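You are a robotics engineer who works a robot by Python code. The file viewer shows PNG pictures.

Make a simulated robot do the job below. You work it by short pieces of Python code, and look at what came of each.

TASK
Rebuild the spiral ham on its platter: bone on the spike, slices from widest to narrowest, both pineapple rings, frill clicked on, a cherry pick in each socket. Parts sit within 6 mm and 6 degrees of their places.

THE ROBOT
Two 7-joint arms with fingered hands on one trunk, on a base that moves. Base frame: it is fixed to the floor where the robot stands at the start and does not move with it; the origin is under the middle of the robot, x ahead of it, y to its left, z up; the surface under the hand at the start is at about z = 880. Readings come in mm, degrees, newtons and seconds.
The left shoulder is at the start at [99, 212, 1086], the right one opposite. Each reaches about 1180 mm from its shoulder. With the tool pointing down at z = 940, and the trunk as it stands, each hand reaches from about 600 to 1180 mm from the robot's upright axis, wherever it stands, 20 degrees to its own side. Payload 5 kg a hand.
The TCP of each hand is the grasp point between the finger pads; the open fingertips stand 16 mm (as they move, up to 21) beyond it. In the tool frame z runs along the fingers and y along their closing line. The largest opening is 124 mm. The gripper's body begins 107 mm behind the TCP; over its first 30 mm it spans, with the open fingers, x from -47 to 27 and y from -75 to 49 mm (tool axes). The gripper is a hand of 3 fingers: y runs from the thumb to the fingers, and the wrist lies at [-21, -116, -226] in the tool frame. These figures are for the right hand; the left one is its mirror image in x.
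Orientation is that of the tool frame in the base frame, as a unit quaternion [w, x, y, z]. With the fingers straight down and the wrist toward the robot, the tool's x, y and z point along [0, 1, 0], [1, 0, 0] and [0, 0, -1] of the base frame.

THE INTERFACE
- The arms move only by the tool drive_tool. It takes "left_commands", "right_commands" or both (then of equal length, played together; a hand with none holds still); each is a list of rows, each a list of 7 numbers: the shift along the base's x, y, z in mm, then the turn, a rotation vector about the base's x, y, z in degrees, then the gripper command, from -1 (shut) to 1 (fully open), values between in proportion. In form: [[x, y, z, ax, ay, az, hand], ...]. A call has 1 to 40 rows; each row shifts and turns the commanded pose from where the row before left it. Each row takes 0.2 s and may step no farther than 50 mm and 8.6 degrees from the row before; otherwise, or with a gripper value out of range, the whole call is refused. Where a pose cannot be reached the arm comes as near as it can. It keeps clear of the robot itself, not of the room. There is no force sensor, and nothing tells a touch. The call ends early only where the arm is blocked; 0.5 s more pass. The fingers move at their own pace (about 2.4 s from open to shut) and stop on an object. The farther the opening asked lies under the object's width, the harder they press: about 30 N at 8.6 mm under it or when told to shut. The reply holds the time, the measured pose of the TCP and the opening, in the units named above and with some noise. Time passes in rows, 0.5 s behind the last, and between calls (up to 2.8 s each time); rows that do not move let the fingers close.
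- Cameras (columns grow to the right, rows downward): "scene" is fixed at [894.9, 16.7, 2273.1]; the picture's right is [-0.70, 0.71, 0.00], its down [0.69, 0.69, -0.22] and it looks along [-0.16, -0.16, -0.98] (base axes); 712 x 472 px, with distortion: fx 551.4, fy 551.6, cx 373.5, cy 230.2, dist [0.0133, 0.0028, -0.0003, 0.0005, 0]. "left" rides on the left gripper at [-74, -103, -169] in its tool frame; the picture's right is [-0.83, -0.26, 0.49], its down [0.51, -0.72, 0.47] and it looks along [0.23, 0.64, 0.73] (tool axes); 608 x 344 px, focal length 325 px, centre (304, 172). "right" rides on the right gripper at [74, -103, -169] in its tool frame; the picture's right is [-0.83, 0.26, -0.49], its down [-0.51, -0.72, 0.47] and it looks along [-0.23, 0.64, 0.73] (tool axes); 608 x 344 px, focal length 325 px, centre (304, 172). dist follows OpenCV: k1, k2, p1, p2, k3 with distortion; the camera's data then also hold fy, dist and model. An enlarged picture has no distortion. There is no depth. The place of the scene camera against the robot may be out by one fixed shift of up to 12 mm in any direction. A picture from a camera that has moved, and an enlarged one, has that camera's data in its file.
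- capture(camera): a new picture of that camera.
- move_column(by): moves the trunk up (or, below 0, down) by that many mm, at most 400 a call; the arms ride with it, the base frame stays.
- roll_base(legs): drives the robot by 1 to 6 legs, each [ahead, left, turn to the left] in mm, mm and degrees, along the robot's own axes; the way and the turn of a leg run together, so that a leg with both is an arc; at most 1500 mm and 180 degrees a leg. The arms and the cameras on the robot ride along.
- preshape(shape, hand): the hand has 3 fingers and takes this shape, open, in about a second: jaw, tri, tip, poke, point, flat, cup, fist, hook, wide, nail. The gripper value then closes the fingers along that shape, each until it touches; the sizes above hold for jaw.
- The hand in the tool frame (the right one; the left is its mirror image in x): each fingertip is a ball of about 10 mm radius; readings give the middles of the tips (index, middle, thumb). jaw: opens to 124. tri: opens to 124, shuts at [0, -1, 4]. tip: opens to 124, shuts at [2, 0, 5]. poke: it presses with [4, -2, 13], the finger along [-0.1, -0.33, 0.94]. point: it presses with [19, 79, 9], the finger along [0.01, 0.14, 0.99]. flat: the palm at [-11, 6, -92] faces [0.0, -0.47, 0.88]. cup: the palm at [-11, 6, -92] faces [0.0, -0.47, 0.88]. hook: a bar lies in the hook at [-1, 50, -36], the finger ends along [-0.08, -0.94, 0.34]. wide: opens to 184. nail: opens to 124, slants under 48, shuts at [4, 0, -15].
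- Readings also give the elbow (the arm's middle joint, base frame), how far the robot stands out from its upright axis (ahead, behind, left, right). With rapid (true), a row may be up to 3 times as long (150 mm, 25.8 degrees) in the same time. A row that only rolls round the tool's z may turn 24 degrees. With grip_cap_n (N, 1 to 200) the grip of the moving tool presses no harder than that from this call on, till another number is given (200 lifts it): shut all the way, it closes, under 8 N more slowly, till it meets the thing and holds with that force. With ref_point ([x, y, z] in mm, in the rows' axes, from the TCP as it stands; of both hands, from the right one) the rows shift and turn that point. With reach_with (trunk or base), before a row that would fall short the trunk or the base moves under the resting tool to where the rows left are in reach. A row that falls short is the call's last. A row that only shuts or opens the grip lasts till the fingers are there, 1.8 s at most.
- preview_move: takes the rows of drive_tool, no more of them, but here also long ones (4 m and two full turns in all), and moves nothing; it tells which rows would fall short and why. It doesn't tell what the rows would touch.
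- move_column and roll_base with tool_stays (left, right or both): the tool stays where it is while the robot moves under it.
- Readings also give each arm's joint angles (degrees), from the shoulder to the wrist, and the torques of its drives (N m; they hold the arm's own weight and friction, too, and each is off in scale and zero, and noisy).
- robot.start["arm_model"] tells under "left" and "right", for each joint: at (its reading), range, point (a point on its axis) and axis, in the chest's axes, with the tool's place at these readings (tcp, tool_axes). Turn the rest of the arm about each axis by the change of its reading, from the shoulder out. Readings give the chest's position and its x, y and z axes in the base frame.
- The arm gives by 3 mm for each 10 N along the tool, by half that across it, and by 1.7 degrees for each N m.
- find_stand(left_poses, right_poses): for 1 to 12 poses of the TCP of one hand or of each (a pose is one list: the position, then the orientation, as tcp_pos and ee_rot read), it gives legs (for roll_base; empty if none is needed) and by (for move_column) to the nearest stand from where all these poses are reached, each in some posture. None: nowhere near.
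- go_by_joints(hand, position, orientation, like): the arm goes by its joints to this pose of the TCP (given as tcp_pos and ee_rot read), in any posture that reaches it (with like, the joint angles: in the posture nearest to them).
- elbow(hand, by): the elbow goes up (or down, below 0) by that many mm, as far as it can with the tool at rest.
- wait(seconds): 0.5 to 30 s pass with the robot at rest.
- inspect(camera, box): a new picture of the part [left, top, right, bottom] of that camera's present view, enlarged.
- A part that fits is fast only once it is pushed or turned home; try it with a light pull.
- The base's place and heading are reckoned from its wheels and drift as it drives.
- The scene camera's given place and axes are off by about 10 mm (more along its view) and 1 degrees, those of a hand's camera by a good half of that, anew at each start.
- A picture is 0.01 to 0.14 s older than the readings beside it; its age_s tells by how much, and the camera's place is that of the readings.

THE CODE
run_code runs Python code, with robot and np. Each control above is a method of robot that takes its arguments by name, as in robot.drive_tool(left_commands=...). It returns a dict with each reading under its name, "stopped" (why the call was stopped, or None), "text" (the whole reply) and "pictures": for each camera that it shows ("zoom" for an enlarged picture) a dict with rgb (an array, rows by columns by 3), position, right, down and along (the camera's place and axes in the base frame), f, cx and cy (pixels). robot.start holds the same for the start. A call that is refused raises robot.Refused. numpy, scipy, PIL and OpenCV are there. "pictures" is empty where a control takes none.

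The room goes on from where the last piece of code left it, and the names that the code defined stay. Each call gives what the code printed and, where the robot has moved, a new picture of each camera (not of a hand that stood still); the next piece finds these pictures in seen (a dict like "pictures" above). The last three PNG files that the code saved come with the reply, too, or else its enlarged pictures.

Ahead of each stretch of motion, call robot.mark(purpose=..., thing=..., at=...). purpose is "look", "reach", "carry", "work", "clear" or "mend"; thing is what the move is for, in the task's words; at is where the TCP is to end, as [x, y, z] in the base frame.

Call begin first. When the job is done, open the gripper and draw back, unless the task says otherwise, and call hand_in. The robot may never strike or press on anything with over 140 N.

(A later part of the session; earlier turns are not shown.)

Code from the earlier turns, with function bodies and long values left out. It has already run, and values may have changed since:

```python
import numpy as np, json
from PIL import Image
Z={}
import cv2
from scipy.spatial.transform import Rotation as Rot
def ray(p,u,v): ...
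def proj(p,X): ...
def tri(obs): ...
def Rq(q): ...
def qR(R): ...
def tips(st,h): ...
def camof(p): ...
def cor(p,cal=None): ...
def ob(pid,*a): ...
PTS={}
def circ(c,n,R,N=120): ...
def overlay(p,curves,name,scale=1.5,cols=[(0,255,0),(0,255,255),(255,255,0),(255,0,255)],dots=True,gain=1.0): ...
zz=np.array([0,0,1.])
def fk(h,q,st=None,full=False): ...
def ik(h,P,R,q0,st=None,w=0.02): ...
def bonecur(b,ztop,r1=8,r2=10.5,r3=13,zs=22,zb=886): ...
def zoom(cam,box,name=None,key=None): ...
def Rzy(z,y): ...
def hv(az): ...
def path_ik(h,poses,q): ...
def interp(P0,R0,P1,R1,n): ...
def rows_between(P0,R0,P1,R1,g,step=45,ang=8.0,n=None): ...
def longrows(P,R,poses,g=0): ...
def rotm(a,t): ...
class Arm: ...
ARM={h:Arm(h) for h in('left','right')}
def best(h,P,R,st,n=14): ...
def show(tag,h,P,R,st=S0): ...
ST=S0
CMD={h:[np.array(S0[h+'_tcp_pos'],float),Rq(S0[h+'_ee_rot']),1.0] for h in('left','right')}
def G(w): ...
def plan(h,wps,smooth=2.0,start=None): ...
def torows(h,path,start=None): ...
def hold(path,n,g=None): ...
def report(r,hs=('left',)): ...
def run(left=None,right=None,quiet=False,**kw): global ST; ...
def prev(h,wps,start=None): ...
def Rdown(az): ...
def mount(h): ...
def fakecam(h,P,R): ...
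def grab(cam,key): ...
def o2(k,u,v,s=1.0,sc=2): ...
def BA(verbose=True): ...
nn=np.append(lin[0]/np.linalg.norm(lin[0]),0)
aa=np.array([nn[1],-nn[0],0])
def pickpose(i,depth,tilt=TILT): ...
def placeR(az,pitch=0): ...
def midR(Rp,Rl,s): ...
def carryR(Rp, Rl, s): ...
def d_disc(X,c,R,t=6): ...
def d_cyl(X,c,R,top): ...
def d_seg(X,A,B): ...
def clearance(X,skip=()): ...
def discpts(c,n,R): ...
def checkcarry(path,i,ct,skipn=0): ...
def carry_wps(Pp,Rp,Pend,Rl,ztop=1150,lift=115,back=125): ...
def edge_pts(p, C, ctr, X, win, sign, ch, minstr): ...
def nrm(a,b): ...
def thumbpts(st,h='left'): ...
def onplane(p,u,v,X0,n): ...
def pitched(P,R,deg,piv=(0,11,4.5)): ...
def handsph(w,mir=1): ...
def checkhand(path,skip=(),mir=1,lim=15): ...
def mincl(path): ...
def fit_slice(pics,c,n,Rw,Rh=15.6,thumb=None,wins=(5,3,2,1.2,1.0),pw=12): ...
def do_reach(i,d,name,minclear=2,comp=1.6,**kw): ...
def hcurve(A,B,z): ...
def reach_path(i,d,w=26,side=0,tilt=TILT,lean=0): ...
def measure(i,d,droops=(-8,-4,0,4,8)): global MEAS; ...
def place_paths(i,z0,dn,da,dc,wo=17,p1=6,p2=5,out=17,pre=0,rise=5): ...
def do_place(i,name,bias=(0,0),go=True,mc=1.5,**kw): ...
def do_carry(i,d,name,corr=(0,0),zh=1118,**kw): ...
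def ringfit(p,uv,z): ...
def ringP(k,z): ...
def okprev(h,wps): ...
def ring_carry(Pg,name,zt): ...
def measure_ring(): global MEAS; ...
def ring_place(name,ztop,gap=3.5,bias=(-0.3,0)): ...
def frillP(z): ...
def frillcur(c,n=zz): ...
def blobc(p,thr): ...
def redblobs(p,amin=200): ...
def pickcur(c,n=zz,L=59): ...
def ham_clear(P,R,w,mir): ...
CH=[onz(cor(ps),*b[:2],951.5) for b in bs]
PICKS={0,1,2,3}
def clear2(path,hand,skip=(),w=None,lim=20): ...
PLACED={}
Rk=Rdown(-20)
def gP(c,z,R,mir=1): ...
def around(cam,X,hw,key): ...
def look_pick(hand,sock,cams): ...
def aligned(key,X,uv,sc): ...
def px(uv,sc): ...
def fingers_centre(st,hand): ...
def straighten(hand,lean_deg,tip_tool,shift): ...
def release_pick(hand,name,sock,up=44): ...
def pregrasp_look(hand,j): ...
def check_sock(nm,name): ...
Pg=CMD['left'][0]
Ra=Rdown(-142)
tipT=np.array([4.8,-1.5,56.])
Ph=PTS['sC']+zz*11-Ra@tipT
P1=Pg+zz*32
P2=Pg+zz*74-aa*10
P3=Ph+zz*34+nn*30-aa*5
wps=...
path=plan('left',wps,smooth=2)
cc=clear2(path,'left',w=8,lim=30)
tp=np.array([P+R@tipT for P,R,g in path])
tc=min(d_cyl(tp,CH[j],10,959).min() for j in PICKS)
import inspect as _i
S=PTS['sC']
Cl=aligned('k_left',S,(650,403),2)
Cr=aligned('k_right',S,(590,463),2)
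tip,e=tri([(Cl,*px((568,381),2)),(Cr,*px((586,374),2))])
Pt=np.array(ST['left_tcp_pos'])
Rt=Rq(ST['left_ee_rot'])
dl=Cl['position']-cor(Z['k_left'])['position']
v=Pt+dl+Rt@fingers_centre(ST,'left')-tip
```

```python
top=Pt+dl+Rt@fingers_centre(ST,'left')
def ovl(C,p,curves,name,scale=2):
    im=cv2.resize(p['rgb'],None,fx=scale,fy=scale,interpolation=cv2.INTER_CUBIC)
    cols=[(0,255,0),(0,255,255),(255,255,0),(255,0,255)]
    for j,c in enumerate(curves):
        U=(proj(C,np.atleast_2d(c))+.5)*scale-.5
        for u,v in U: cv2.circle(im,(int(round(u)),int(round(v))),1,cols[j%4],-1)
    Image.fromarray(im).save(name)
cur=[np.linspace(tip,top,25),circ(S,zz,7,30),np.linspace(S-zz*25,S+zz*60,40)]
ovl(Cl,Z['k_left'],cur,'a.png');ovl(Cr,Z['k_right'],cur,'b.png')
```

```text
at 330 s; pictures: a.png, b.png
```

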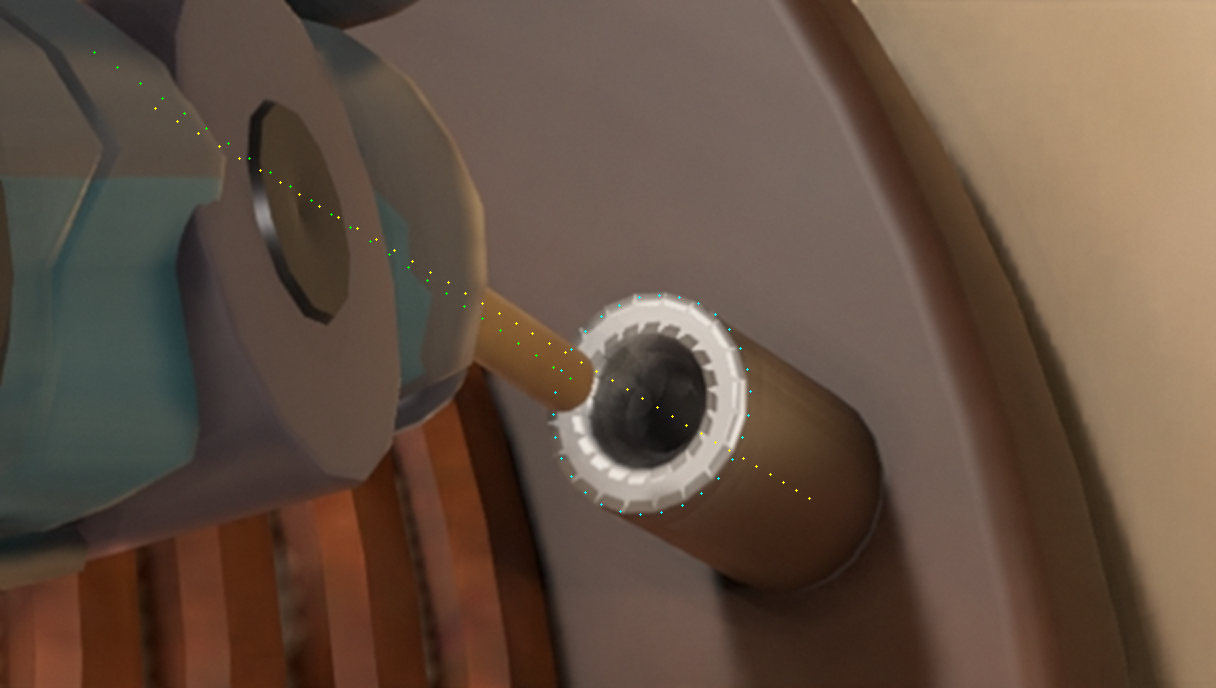

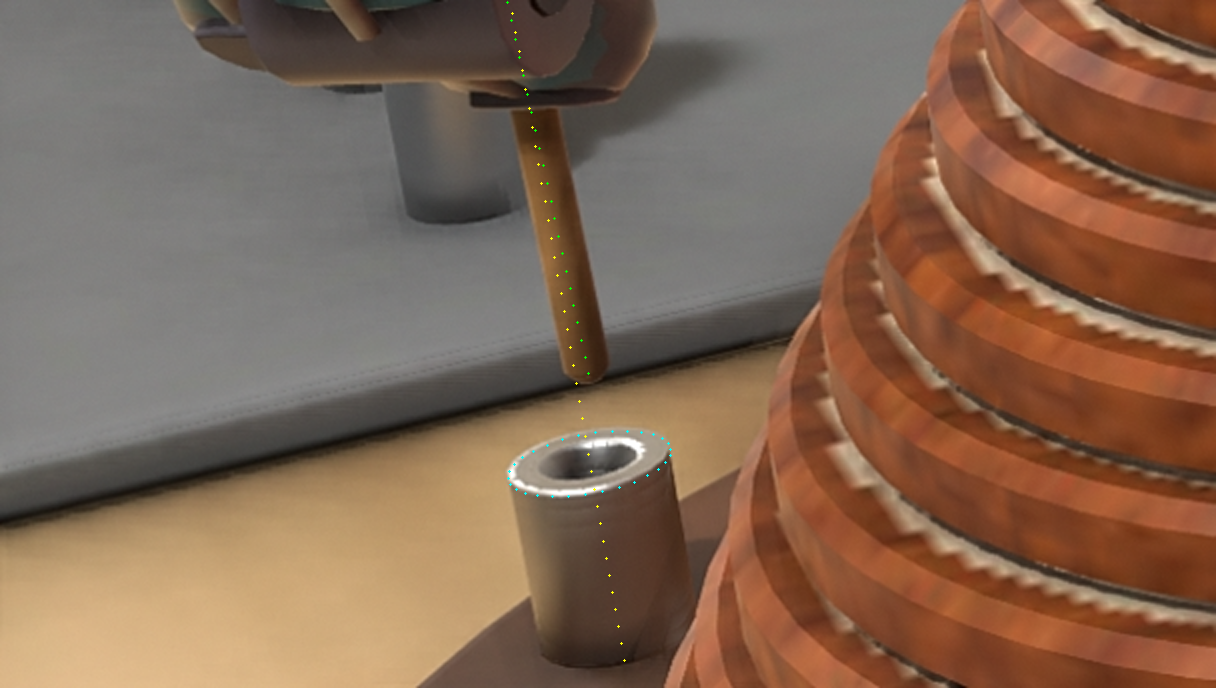

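```python
def pl_n(C,a,b):
    o,d1=ray(C,*px(a,2));o,d2=ray(C,*px(b,2));n=np.cross(d1,d2);return n/np.linalg.norm(n)
n1=pl_n(Cl,(490,289),(582,349))*1;n1b=pl_n(Cl,(476,361),(556,409))
n2=pl_n(Cr,(511,110),(562,366));n2b=pl_n(Cr,(558,110),(608,360))
d=np.cross(n1+n1b,n2+n2b);d*=np.sign(d[2]);d/=np.linalg.norm(d);print(np.degrees(np.arctan2(d[:2],d[2])))
n3=pl_n(Cr,(508,478),(540,652));n3b=pl_n(Cr,(671,452),(690,590))
n4=pl_n(Cl,(722,314),(860,410));n4b=pl_n(Cl,(610,512),(750,582))
d=np.cross(n3+n3b,n4+n4b);d*=np.sign(d[2]);d/=np.linalg.norm(d);print('socket',np.degrees(np.arctan2(d[:2],d[2])))
print(CMD['left'][0],Pt)
```

```text
[-0.3  2.1]
socket [-0.8 -3.1]
[ 575.  -380.9  989.8] [ 574.3 -381.5  988.8]
at 330 s; pictures: none, as the robot has not moved
```

```python
tipT=Rt.T@(tip-dl-Pt)
P1,R1=straighten('left',[-1.2,-1.8],tipT,[-1.6,-0.3,-7.4])
okprev('left',[(P1,R1,-1,3.5,1.3)])
run(left=plan('left',[(P1,R1,-1,3.5,1.3)],smooth=1))
look_pick('left','sC',['left','right'])
```

```text
every row is in reach
t 331.4 stopped None chest [81.9, -0.9, 1100.8]
left tcp [ 574.4 -379.   980.4] err [-0.1  0.5 -2.1] rot err [-0.2  0.  -0.2] w 5.2
   q [132.1, -8.6, -83.4, 69.5, 128.6, -79.1, -64.8] elbow [561.8, 104.8, 1144.2] tips [[-8.1, 4.4, 3.3], [16.1, 12.6, 5.0], [0.0, -14.9, 3.0]]
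   tq [42.48, 2.64, 18.67, 0.69, 1.65, 0.14, 0.23]
nominal tip [ 581.1 -382.7  924.6] socket [ 579.1 -383.8  922.8]
at 331 s; pictures: scene, left, a.png, b.png
```

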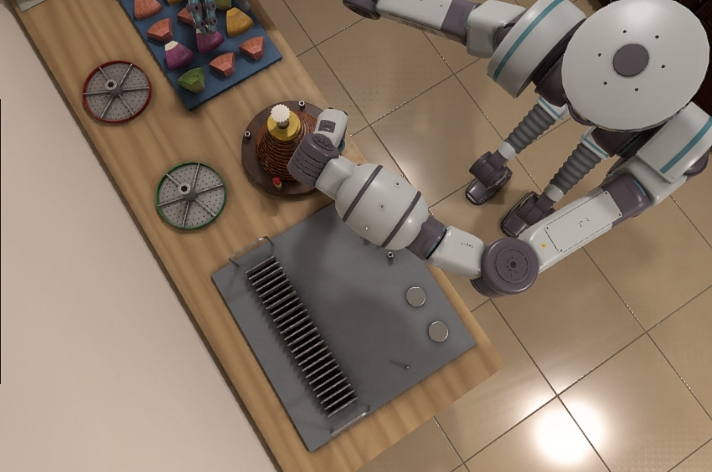

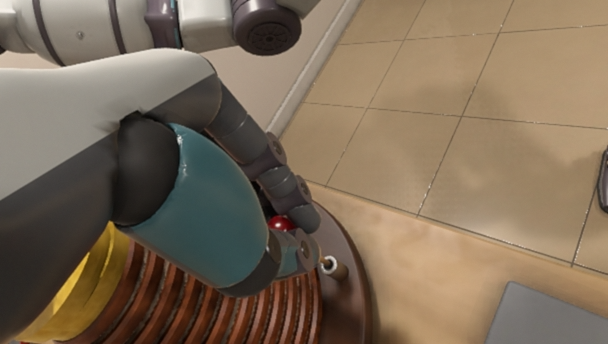

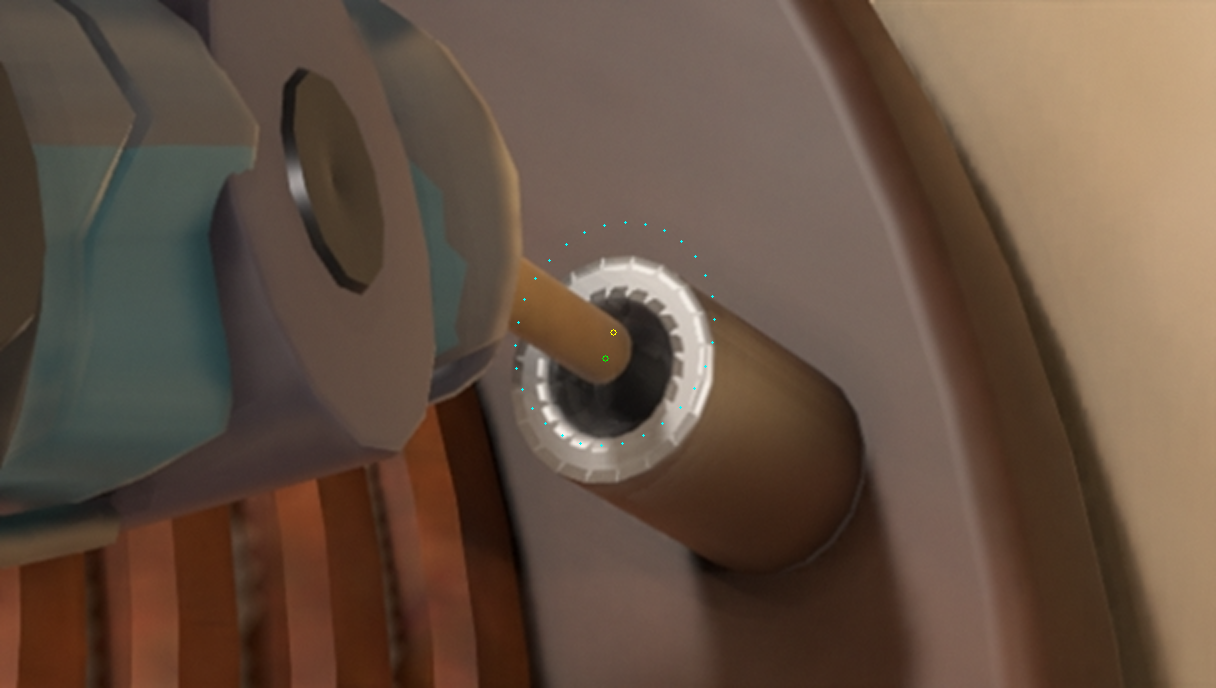

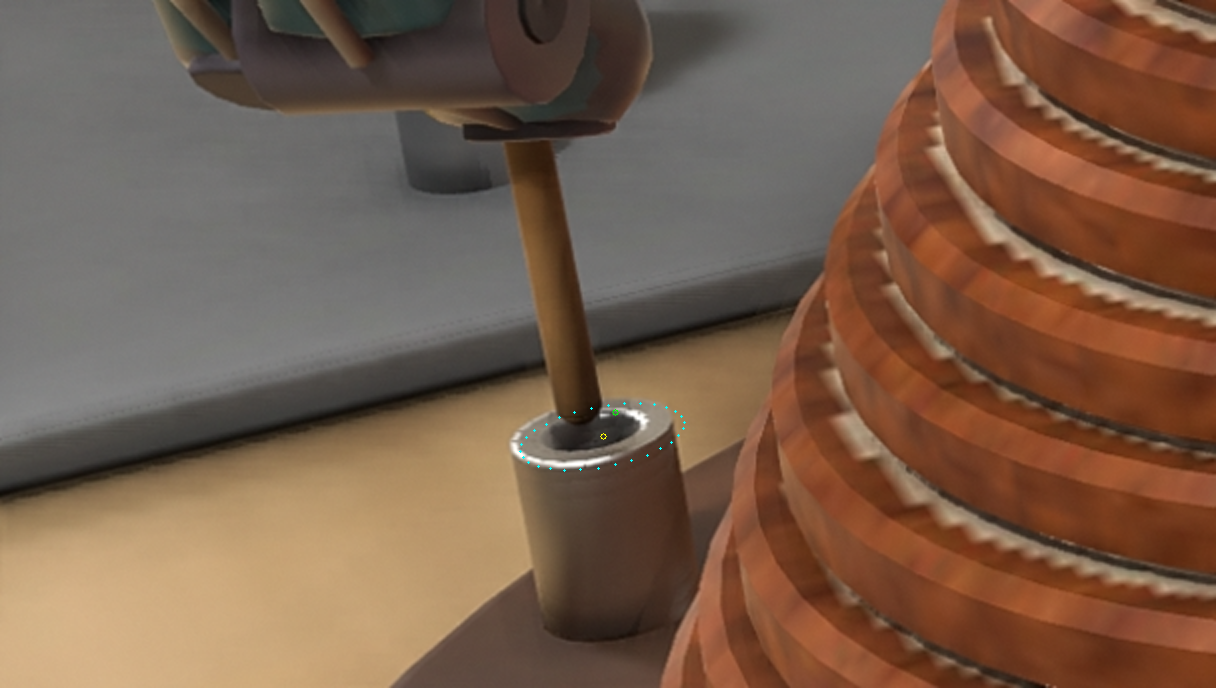

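```python
Cl=aligned('k_left',S,(611,369),2); Cr=aligned('k_right',S,(592,436),2)
tip,e=tri([(Cl,*px((605,358),2)),(Cr,*px((579,415),2))]);print(tip-S,e)
```

```text
[-0.3  0.9  2.4] [0.1, 0.1]
at 331 s; pictures: none, as the robot has not moved
```

```python
Pc,Rc,_=CMD['left']
wp=[(Pc+np.array([0.1,-0.4,-4.5]),Rc,-1,4.5),(Pc+np.array([0.1,-0.5,-25.7]),Rc,-1,4.5)]
okprev('left',wp)
run(left=hold(plan('left',wp,smooth=1),1))
look_pick('left','sC',['left','right'])
```

```text
every row is in reach
t 333.5 stopped None chest [81.1, 0.4, 1102.4]
left tcp [ 573.7 -379.3  956.4] err [-0.9  0.7 -0.4] rot err [-0.2  0.2 -0.1] w 3.6
   q [130.6, -8.4, -84.6, 70.1, 127.8, -77.8, -65.6] elbow [563.3, 105.3, 1130.7] tips [[-7.4, 4.5, 4.0], [16.1, 12.6, 5.0], [1.5, -15.2, 2.7]]
   tq [42.23, 2.44, 16.56, 1.98, 1.18, 0.03, 0.02]
nominal tip [ 580.2 -383.1  900.6] socket [ 579.1 -383.8  922.8]
at 333 s; pictures: scene, left, a.png, b.png
```

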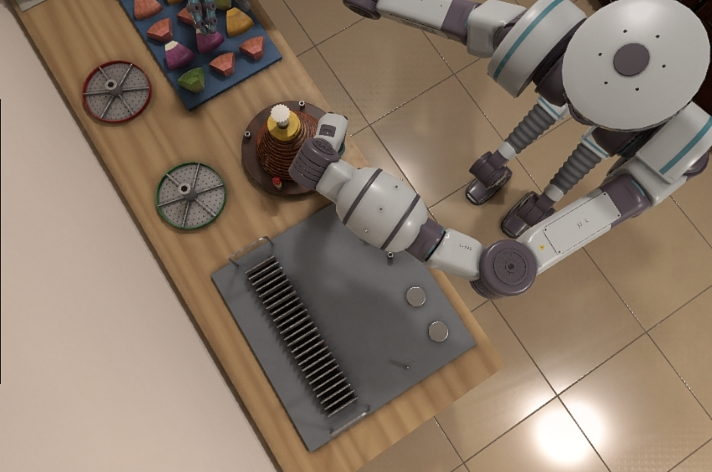

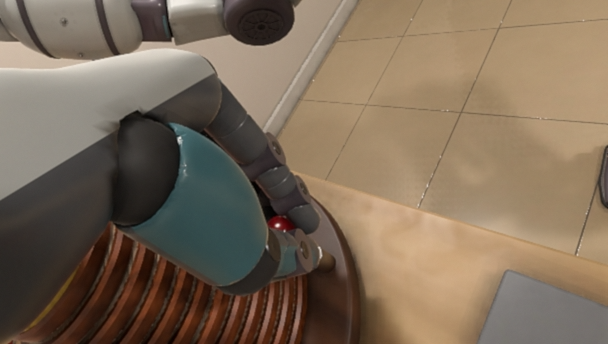

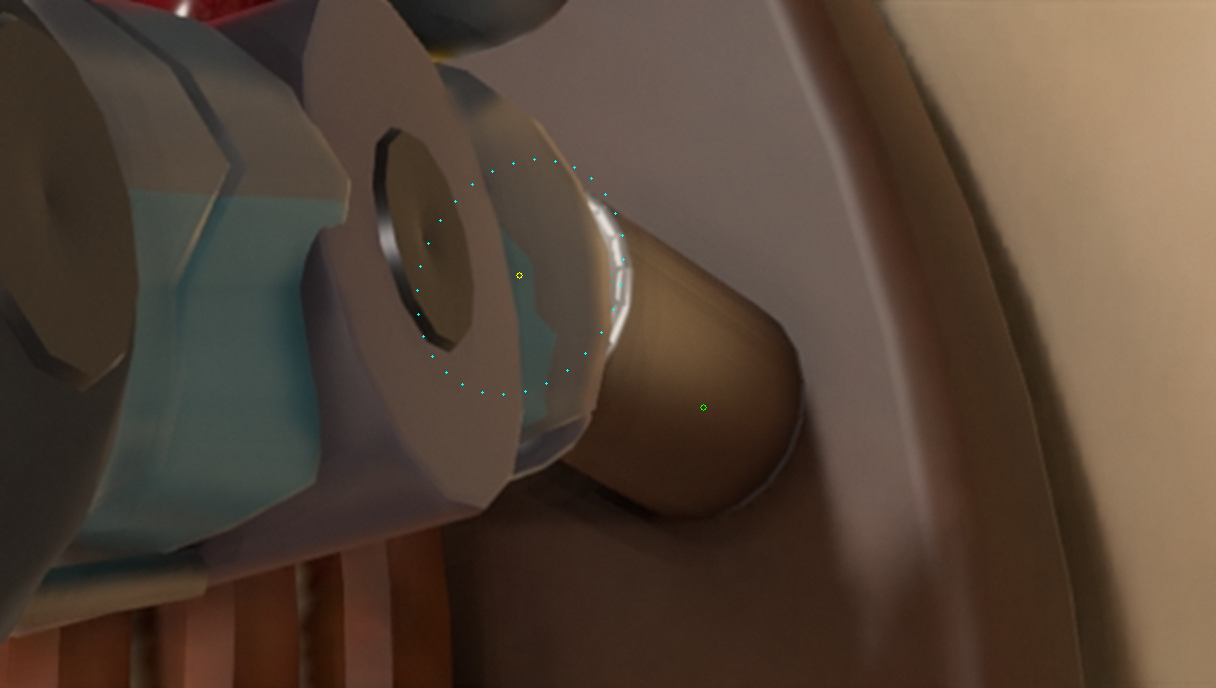

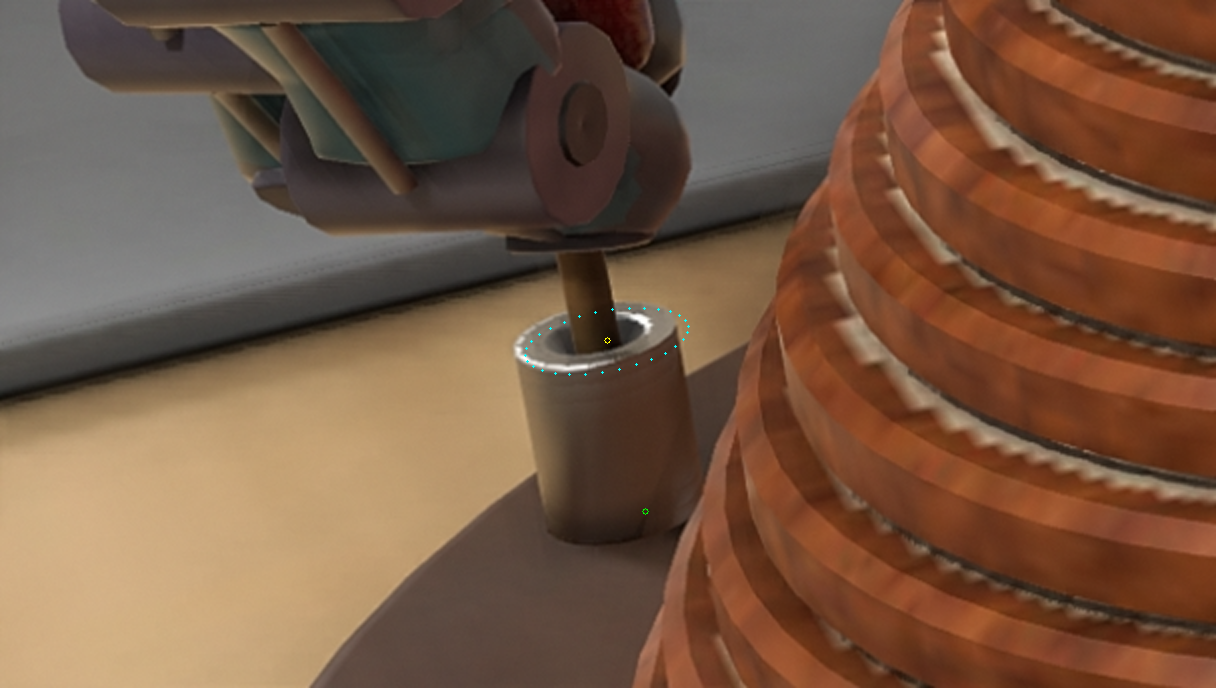

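```python
release_pick('left','second cherry pick','sC')
for cam,nm in (('left','a.png'),('right','b.png')):
    p=around(cam,PTS['sC']+zz*22,70,'tmp');overlay(p,pickcur(PTS['sC']*[1,1,0]+zz*962.5)+[circ(PTS['sC'],zz,7,30)],nm,1.6)
print(CMD['right'][0],np.round(CMD['right'][1],2),CMD['right'][2]);print(CMD['left'][0]);print(CH,PICKS,PLACED)
```

```text
[ 552.2 -768.1 1069.6] [[-0.5  0.8  0.3]
 [ 0.8  0.2  0.6]
 [ 0.5  0.5 -0.8]] 1.0
[ 574.6 -380.  1002.3]
[array([ 628.8, -246.7,  951.5]), array([ 642.8, -197. ,  951.5]), array([ 654.8, -148.1,  951.5]), array([666.4, -99.6, 951.5])] {0, 1} {'sA': array([ 737.3, -420.9,  922.9]), 'sC': array([ 579.1, -383.8,  922.8])}
at 336 s; pictures: scene, left, a.png, b.png
```

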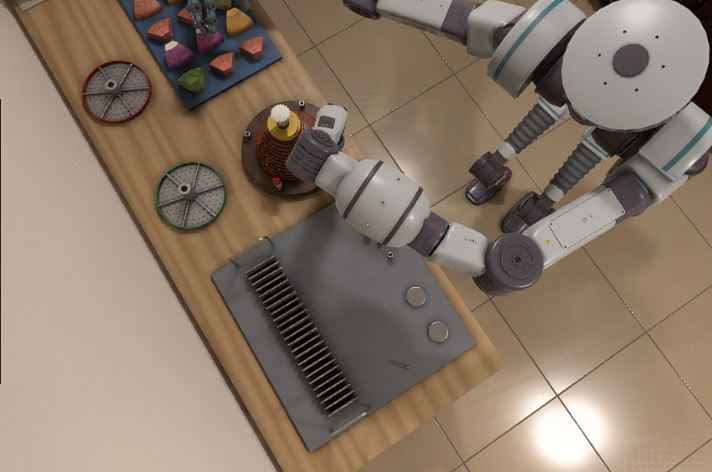

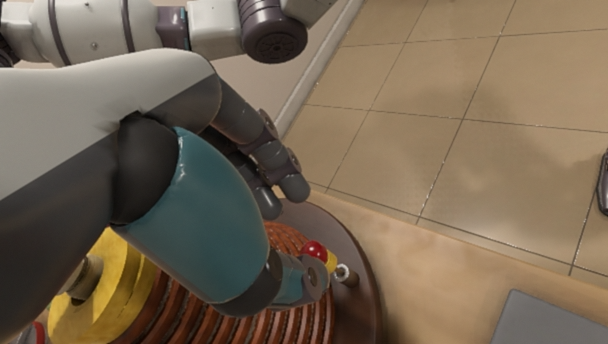

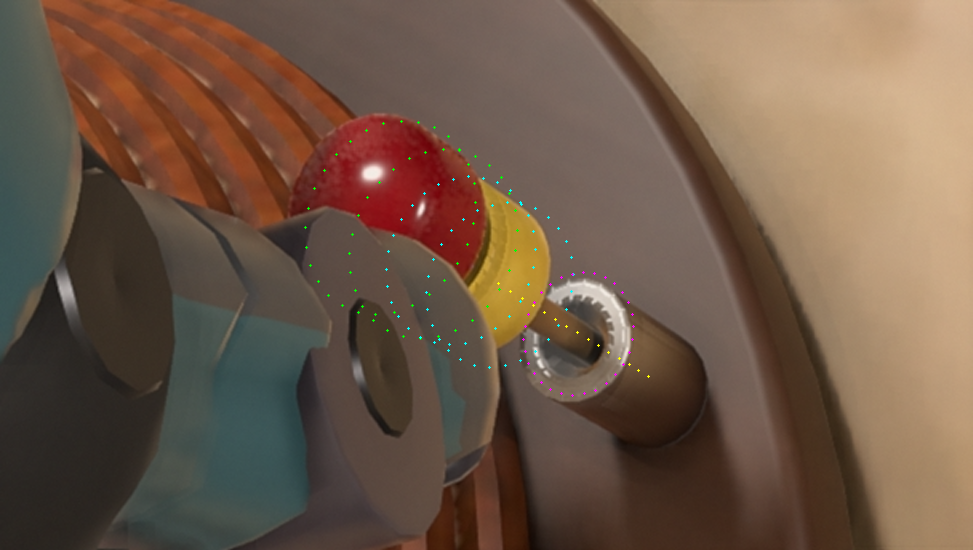

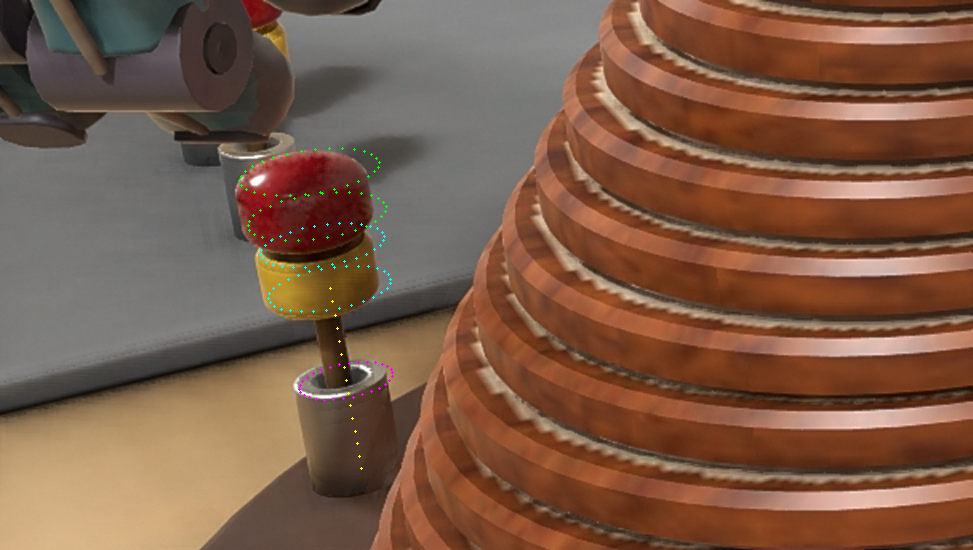

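```python
def tilt(az,t):  # fingers lean forward along heading by t degrees
    h=hv(az);z=-zz*np.cos(np.radians(t))+h*np.sin(np.radians(t));y=h*np.cos(np.radians(t))+zz*np.sin(np.radians(t));return Rzy(z,y)
Pl,Rl,gl=CMD['left']
LPARK=(np.array([650,110,1080.]),tilt(-85,22))
wl=[(Pl+np.array([-8,10,28]),Rl,G(40),30),(np.array([590,-200,1060.]),tilt(-120,6),G(40)),(LPARK[0],LPARK[1],G(60))]
print(prev('left',wl));pl_=plan('left',wl);print(len(pl_),clear2(pl_,'left'))
Pr,Rr,gr=CMD['right']
print('RPARK z',Rr[:,2],'y',Rr[:,1])
Rg=Rdown(-12);Pg=gP(CH[0],982,Rg,-1)
print(Pg,np.degrees(Rot.from_matrix(Rg@Rr.T).as_rotvec()))
for xm,zm in((520,1070),(500,1070),(530,1100)):
    wr=[(np.array([xm+10,-600,zm]),midR(Rr,Rg,0.4) if 0 else Rot.from_rotvec(Rot.from_matrix(Rg@Rr.T).as_rotvec()*.35).as_matrix()@Rr,G(40)),
        (np.array([xm+10,-400,zm-10]),Rot.from_rotvec(Rot.from_matrix(Rg@Rr.T).as_rotvec()*.75).as_matrix()@Rr,G(40)),
        (Pg+np.array([-6,-6,30]),Rg,G(40)),(Pg,Rg,G(40),20)]
    pr_=plan('right',wr);print(xm,zm,len(pr_),clear2(pr_,'right',lim=60))
    r=robot.preview_move(right_commands=torows('right',pr_));print(r['text'][:400])
```

```text
every row is in reach
15 {}
RPARK z [ 0.3  0.6 -0.8] y [0.8 0.2 0.5]
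[ 631.2 -242.8  982. ] [-31.4  27.8 -33. ]
520 1070 17 {'ham': (21.2, 8), 'pick0': (17.7, 16), 'pick1': (31.7, 16), 'sC': (57.5, 11)}
every row is in reach
right fingertips at the last pose, as now bent (base frame): [[702.0, -248.0, 978.0], [698.0, -273.0, 977.0], [561.0, -227.0, 980.0]]
500 1070 18 {'ham': (39.0, 8), 'pick0': (17.7, 17), 'pick1': (31.7, 17), 'sC': (56.8, 11)}
every row is in reach
right fingertips at the last pose, as now bent (base frame): [[702.0, -249.0, 978.0], [698.0, -273.0, 977.0], [560.0, -228.0, 980.0]]
530 1100 17 {'ham': (20.6, 7), 'pick0': (17.7, 16), 'pick1': (31.7, 16)}
every row is in reach
right fingertips at the last pose, as now bent (base frame): [[702.0, -249.0, 978.0], [698.0, -273.0, 977.0], [560.0, -228.0, 980.0]]
at 336 s; pictures: scene
```

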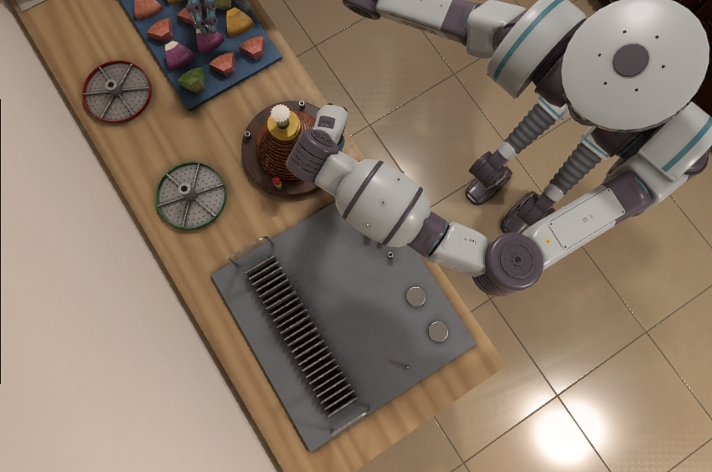

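```python
xm,zm=500,1070
rv=Rot.from_matrix(Rg@Rr.T).as_rotvec();fr=lambda f:Rot.from_rotvec(rv*f).as_matrix()@Rr
wr=[(np.array([xm+10,-600,zm]),fr(.35),G(40)),(np.array([xm+10,-400,zm-10]),fr(.75),G(40)),(Pg+np.array([-6,-6,30]),Rg,G(40)),(Pg,Rg,G(40),20)]
pr_=[(Pr,Rr,G(40))]*2+plan('right',wr)
okprev('left',wl);okprev('right',wr)
robot.mark(purpose='reach',thing='third cherry pick',at=list(map(float,gP(CH[0],947.8,Rg,-1))))
run(left=pl_,right=pr_)
pregrasp_look('right',0)
```

```text
every row is in reach
every row is in reach
t 341.2 stopped None chest [82.7, 0.4, 1100.2]
left tcp [ 650.4  112.  1081.1] err [0.4 2.  1.1] rot err [-0.  -0.3 -0. ] w 57.3
   q [132.8, 60.9, -78.8, 110.4, 134.4, -56.2, -40.7] elbow [358.2, 613.8, 1126.5] tips [[-8.2, 39.2, 5.1], [15.5, 38.8, 4.8], [0.1, -40.8, 3.3]]
   tq [31.54, -1.3, 18.02, -0.92, 1.64, 1.15, 0.17]
right tcp [ 630.4 -242.4  981.7] err [-0.8  0.4 -0.3] rot err [ 0.2 -0.1  0.1] w 38.7
   q [11.1, 129.5, 31.4, 133.2, 76.7, -58.9, 87.9] elbow [260.6, -568.4, 1363.1] tips [[7.8, 28.5, 5.1], [-15.6, 29.9, 5.2], [-0.4, -30.4, 4.2]]
   tq [28.71, 12.44, 9.72, -9.73, -0.75, 0.58, -0.43]
model in tool [-4.7 -0.7 30.2]
blob [  83.   40. 7502.] [47.1  1.9 30.4]
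blob [ 304.  169. 7376.] [-4.4 -0.1 30.2]
at 341 s; pictures: scene, right, left, a.png
```

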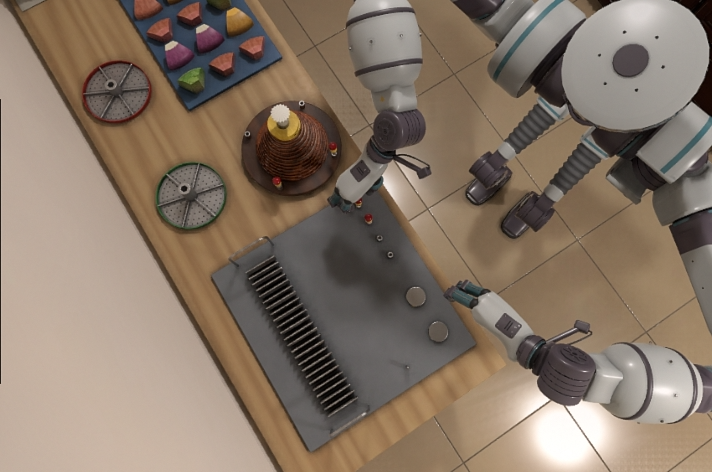

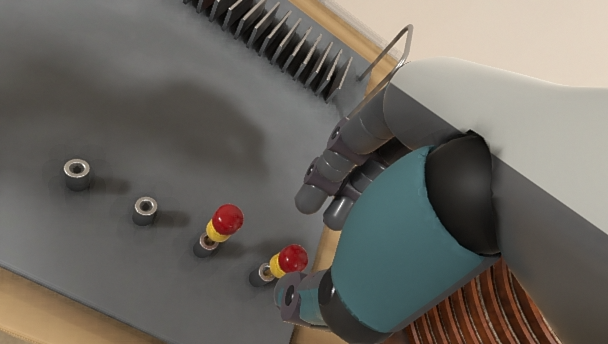

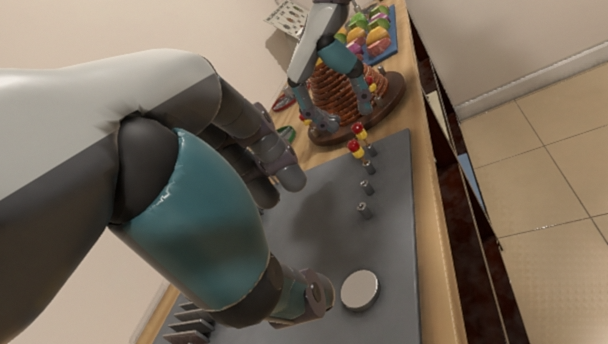

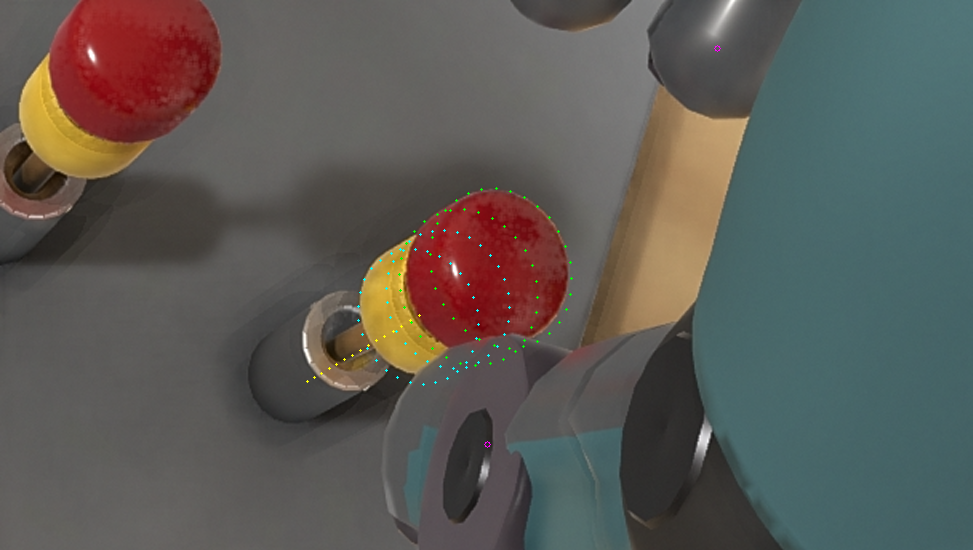

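```python
print(ARM['right'].rg)
def hoverP(nm,az,h=11,tt=np.array([-5,-1.5,56.])):
    R=Rdown(az);return PTS[nm]+zz*h-R@tt,R
Pg2=gP(CH[0],947.8,Rg,-1)
for nm,azs in (('sB',(10,20,26,32,40)),('sD',(-40,-50,-58,-66))):
    for az in azs:
        P,R=hoverP(nm,az);Pb=P-zz*33
        c1=clear2([(P,R,-1),(Pb,R,-1)],'right',w=8,lim=99)
        c2=clear2([(Pb,R,G(40)),(Pb+zz*44,R,G(40)),(Pb+zz*100,R,G(40)),(Pb+zz*160,R,G(40))],'right',lim=99)
        print(nm,az,np.round(P),c1['ham'],c2['ham'])
for nm,az,via in (('sB',26,[(735,-330,1045),(770,-480,1045)]),('sD',-58,[(545,-340,1030),(505,-470,1025)])):
    P,R=hoverP(nm,az)
    wp=[(Pg2,Rg,-1),(Pg2+zz*60,Rg,-1),(np.array(via[0],float),Rdown(-12+(az+12)*.3),-1),(np.array(via[1],float),Rdown(-12+(az+12)*.7),-1),(P+zz*15,R,-1),(P-zz*33,R,-1)]
    pp=plan('right',wp);print(nm,clear2(pp[4:],'right',skip=(0,),w=8,lim=60))
    r=robot.preview_move(right_commands=torows('right',pp));print(r['text'][:600])
    q=np.array(ST['right_joints']) if 'right_joints' in ST else None
print([k for k in ST])
```

```text
[[ -66.  170.]
 [ -23.  147.]
 [-147.  147.]
 [   2.  144.]
 [-164.  164.]
 [-115.  115.]
 [-172.  172.]]
sB 10 [ 701. -574.  991.] (13.1, 1) (10.1, 0)
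sB 20 [ 700. -574.  991.] (13.1, 1) (14.9, 0)
sB 26 [ 699. -574.  991.] (11.3, 1) (16.3, 0)
sB 32 [ 699. -574.  991.] (9.5, 1) (12.8, 0)
sB 40 [ 698. -574.  991.] (7.4, 1) (8.4, 0)
sD -40 [ 546. -539.  991.] (5.6, 1) (3.8, 0)
sD -50 [ 547. -540.  991.] (7.8, 1) (8.8, 0)
sD -58 [ 547. -540.  991.] (9.9, 1) (13.2, 0)
sD -66 [ 547. -541.  991.] (12.3, 1) (17.1, 0)
sB {'ham': (11.3, 11), 'sA': (58.5, 4)}
every row is in reach
right fingertips at the last pose, as now bent (base frame): [[721.0, -554.0, 953.0], [733.0, -575.0, 953.0], [671.0, -587.0, 954.0]]
sD {'ham': (9.9, 9), 'sC': (43.3, 2)}
every row is in reach
right fingertips at the last pose, as now bent (base frame): [[569.0, -561.0, 953.0], [549.0, -574.0, 953.0], [530.0, -514.0, 954.0]]
['stopped', 'text', 't', 'left_tcp_pos', 'left_ee_rot', 'left_gripper_width', 'left_shape', 'left_fingertips', 'left_joint angles', 'left_joint torques', 'left_elbow', 'right_tcp_pos', 'right_ee_rot', 'right_gripper_width', 'right_shape', 'right_fingertips', 'right_joint angles', 'right_joint torques', 'right_elbow', "left joints allow a turn about the tool's z of", "right joints allow a turn about the tool's z of", 'trunk travel left (down, up)', 'robot x, y, heading', 'stands out', 'chest position', 'chest axes', 'pictures']
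at 341 s; pictures: scene
```

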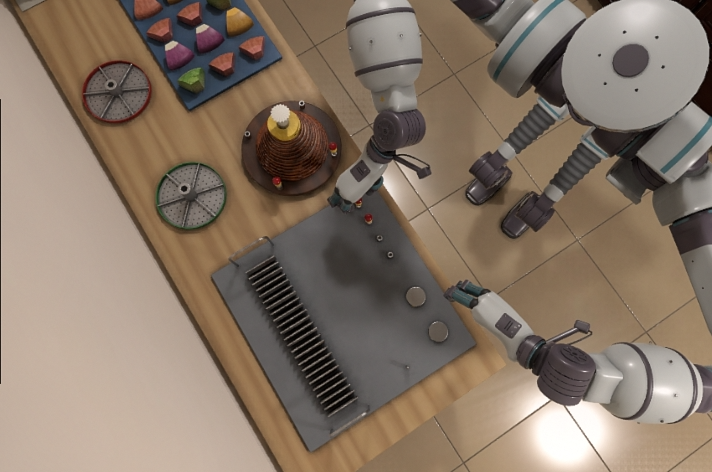

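```python
Pg2=gP(CH[0],947.8,Rg,-1)+Rg@np.array([0.6,0.2,0])
wp=[(Pg2,Rg,G(34),11)]
okprev('right',wp)
path=plan('right',wp,smooth=1.2)
path=path+[(Pg2,Rg,-1)]*3
run(right=path,grip_cap_n=10)
p=around('right',CH[0],70,'tmp');overlay(p,pickcur(CH[0])+[tips(ST,'right')],'a.png',1.6)
p=around('left',CH[0]-zz*10,50,'tmp');overlay(p,pickcur(CH[0])+[tips(ST,'right')],'b.png',1.6)
```

```text
every row is in reach
t 344.6 stopped None chest [82.5, 0.2, 1100.2]
right tcp [ 631.1 -241.5  948.8] err [-0.4  0.8  1. ] rot err [ 0.3 -0.   0.1] w 5.3
   q [7.7, 129.7, 30.4, 134.3, 71.3, -57.8, 92.0] elbow [276.1, -567.5, 1355.5] tips [[8.1, 8.7, 5.5], [-16.2, 9.5, 5.2], [1.0, -18.6, 3.5]]
   tq [29.73, 13.86, 8.98, -9.23, -0.75, 0.4, -0.32]
at 345 s; pictures: scene, right, a.png, b.png
```

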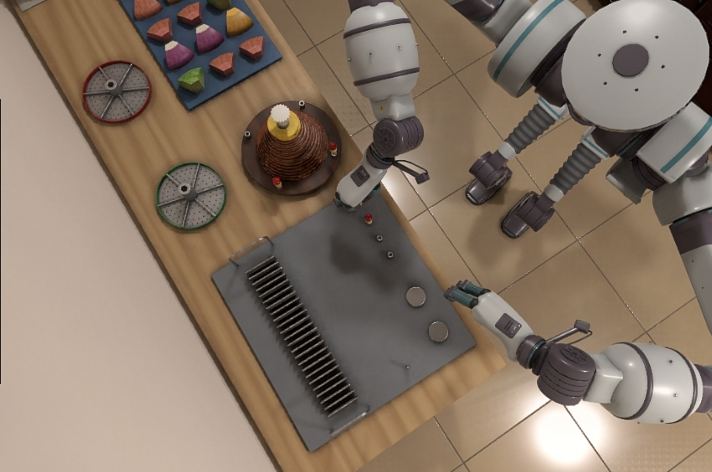

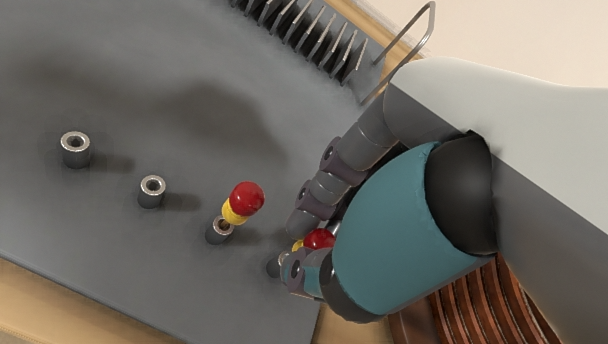

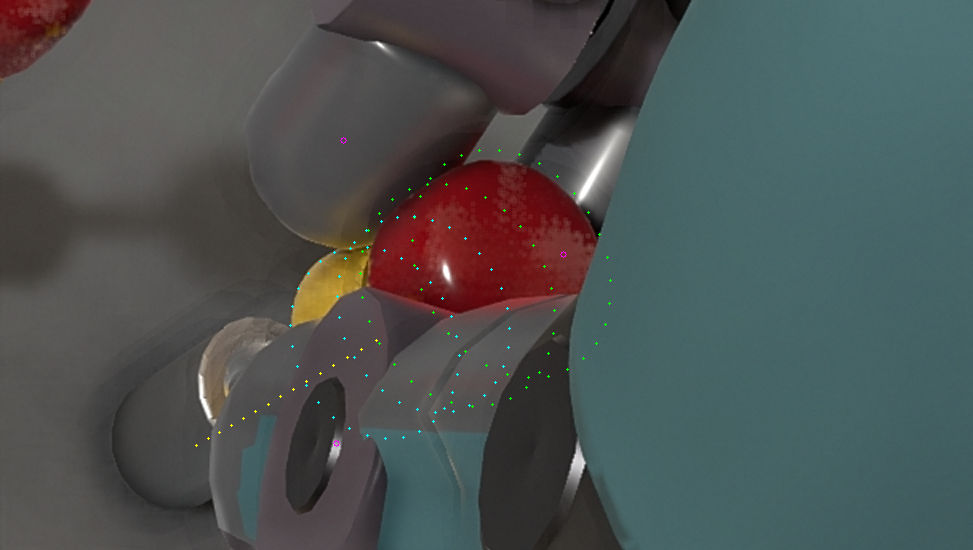

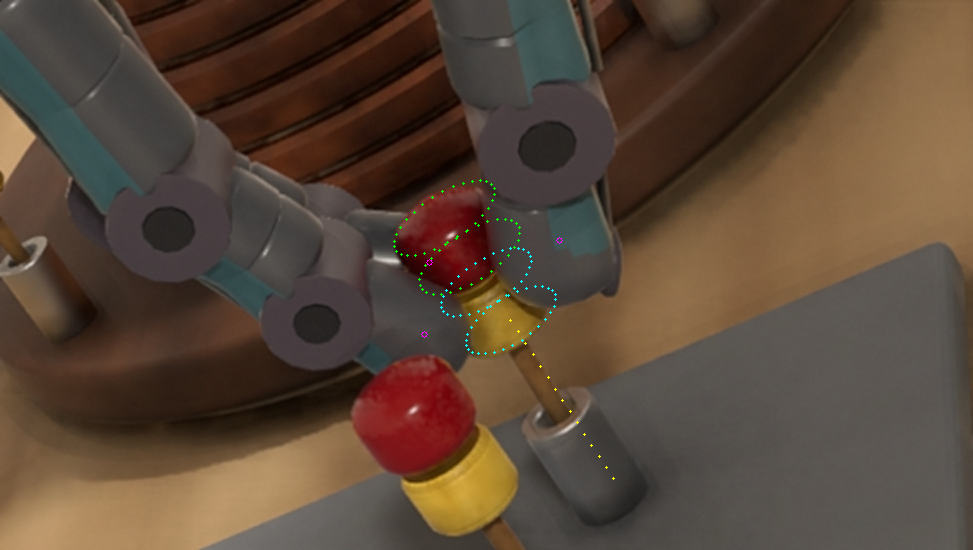

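```python
Ph,Rh=hoverP('sB',21)
robot.mark(purpose='carry',thing='third cherry pick',at=list(map(float,Ph-zz*33)))
Pc,Rc,_=CMD['right']
wp=[(Pc+zz*44,Rc,-1,11)];okprev('right',wp)
run(right=plan('right',wp,smooth=1.2))
tipT=np.array([-5,-1.5,56.]);Pt=np.array(ST['right_tcp_pos']);Rt=Rq(ST['right_ee_rot']);tip=Pt+Rt@tipT
cur=[np.array([tip]),circ(CH[0]*[1,1,0]+zz*912,zz,7,30)]
p=around('right',tip,50,'k_right');overlay(p,cur,'a.png',2)
p=around('left',tip+zz*5,50,'k_left');overlay(p,cur,'b.png',2)
```

```text
every row is in reach
t 346.2 stopped None chest [82.6, 0.2, 1100.2]
right tcp [ 629.9 -241.5  992.6] err [-1.6  0.8  0.8] rot err [ 0.3 -0.   0.1] w 4.4
   q [12.0, 129.7, 31.7, 132.8, 78.2, -59.0, 87.0] elbow [256.5, -573.4, 1370.8] tips [[8.6, 7.1, 4.2], [-15.3, 9.6, 5.0], [1.0, -18.6, 3.5]]
   tq [28.12, 13.22, 9.06, -10.98, -0.71, 0.71, -0.38]
at 346 s; pictures: scene, right, a.png, b.png
```

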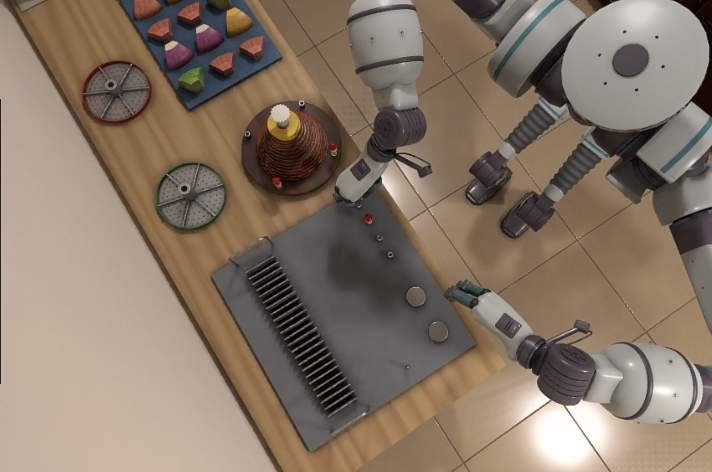

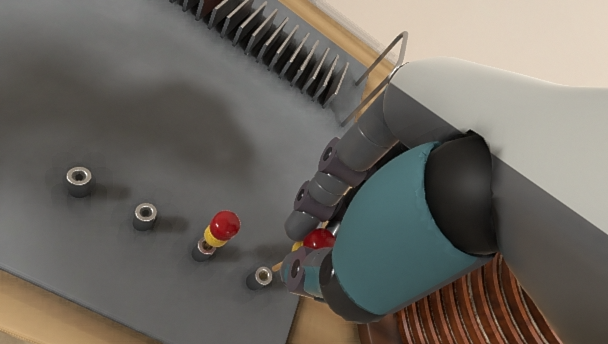

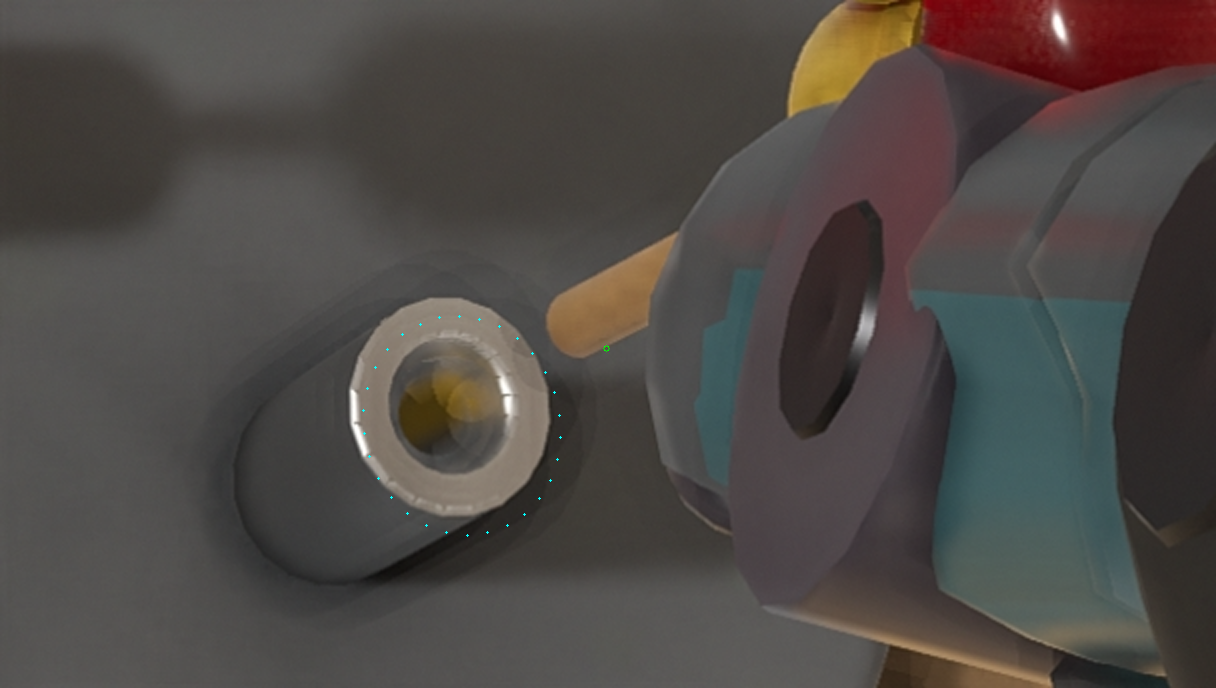

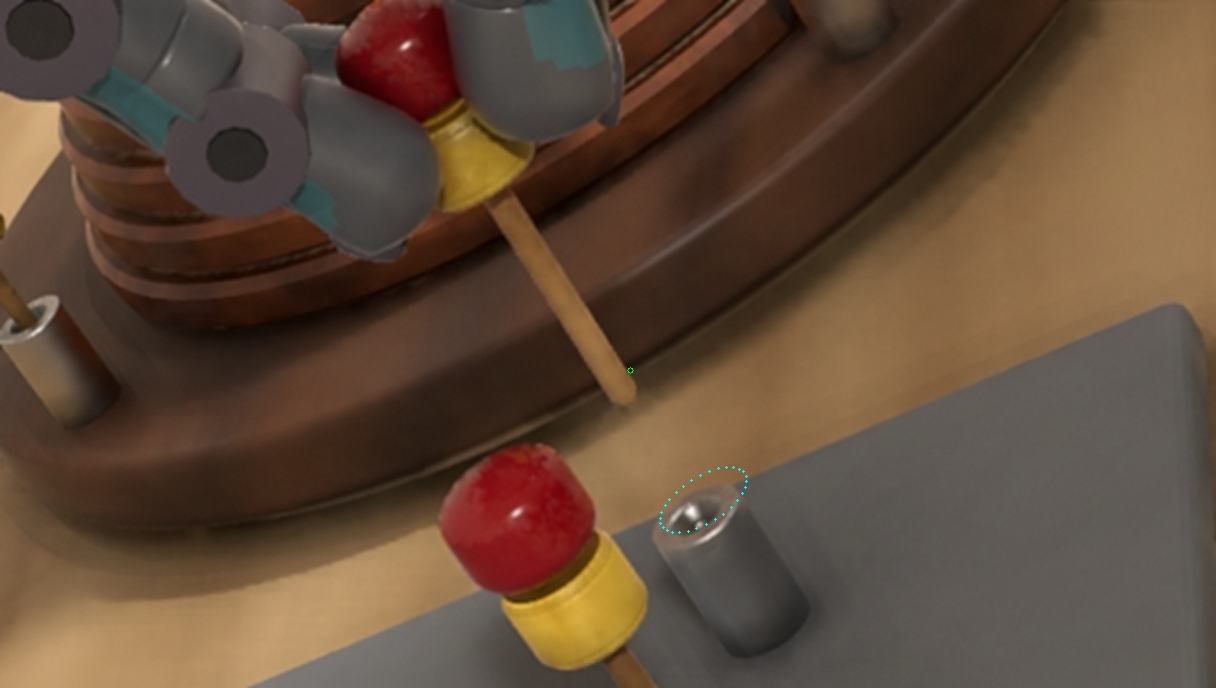

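```python
Cr=cor(Z['k_right']);Cl0=cor(Z['k_left'])
H,e=tri([(Cr,*px((450,406),2)),(Cl0,*px((697,516),2))]);print('holder',H,e)
Cl=aligned('k_left',H,(697,516),2);Cr=aligned('k_right',H,(450,406),2)
tip,e=tri([(Cr,*px((572,326),2)),(Cl,*px((624,396),2))]);print(tip,e,tip-H)
dl=Cr['position']-cor(Z['k_right'])['position'];print(dl)
tipT=Rt.T@(tip-dl-Pt);print('tipT',tipT,'fc',fingers_centre(ST,'right'))
n1=pl_n(Cl,(499,200),(624,396));n2=pl_n(Cr,(572,326),(662,280))
d=np.cross(n1,n2);d*=np.sign(d[2]);d/=np.linalg.norm(d);print('lean',np.degrees(np.arctan2(d[:2],d[2])),'tool',Rt.T@d)
v=Rt@(fingers_centre(ST,'right')-tipT);print('lean fc',np.degrees(np.arctan2(v[:2],v[2])))
```

```text
holder [ 630.6 -246.4  910.2] [0.2, 0.2]
[ 629.6 -244.5  934. ] [0.2, 0.2] [-1.   1.9 23.8]
[ 0.2 -0.   0.1]
tipT [-3.3  0.1 58.7] fc [-4.5 -3.   4.2]
lean [-0.1 -3.1] tool [-0.  0. -1.]
lean fc [-3.5 -0.9]
at 346 s; pictures: none, as the robot has not moved
```

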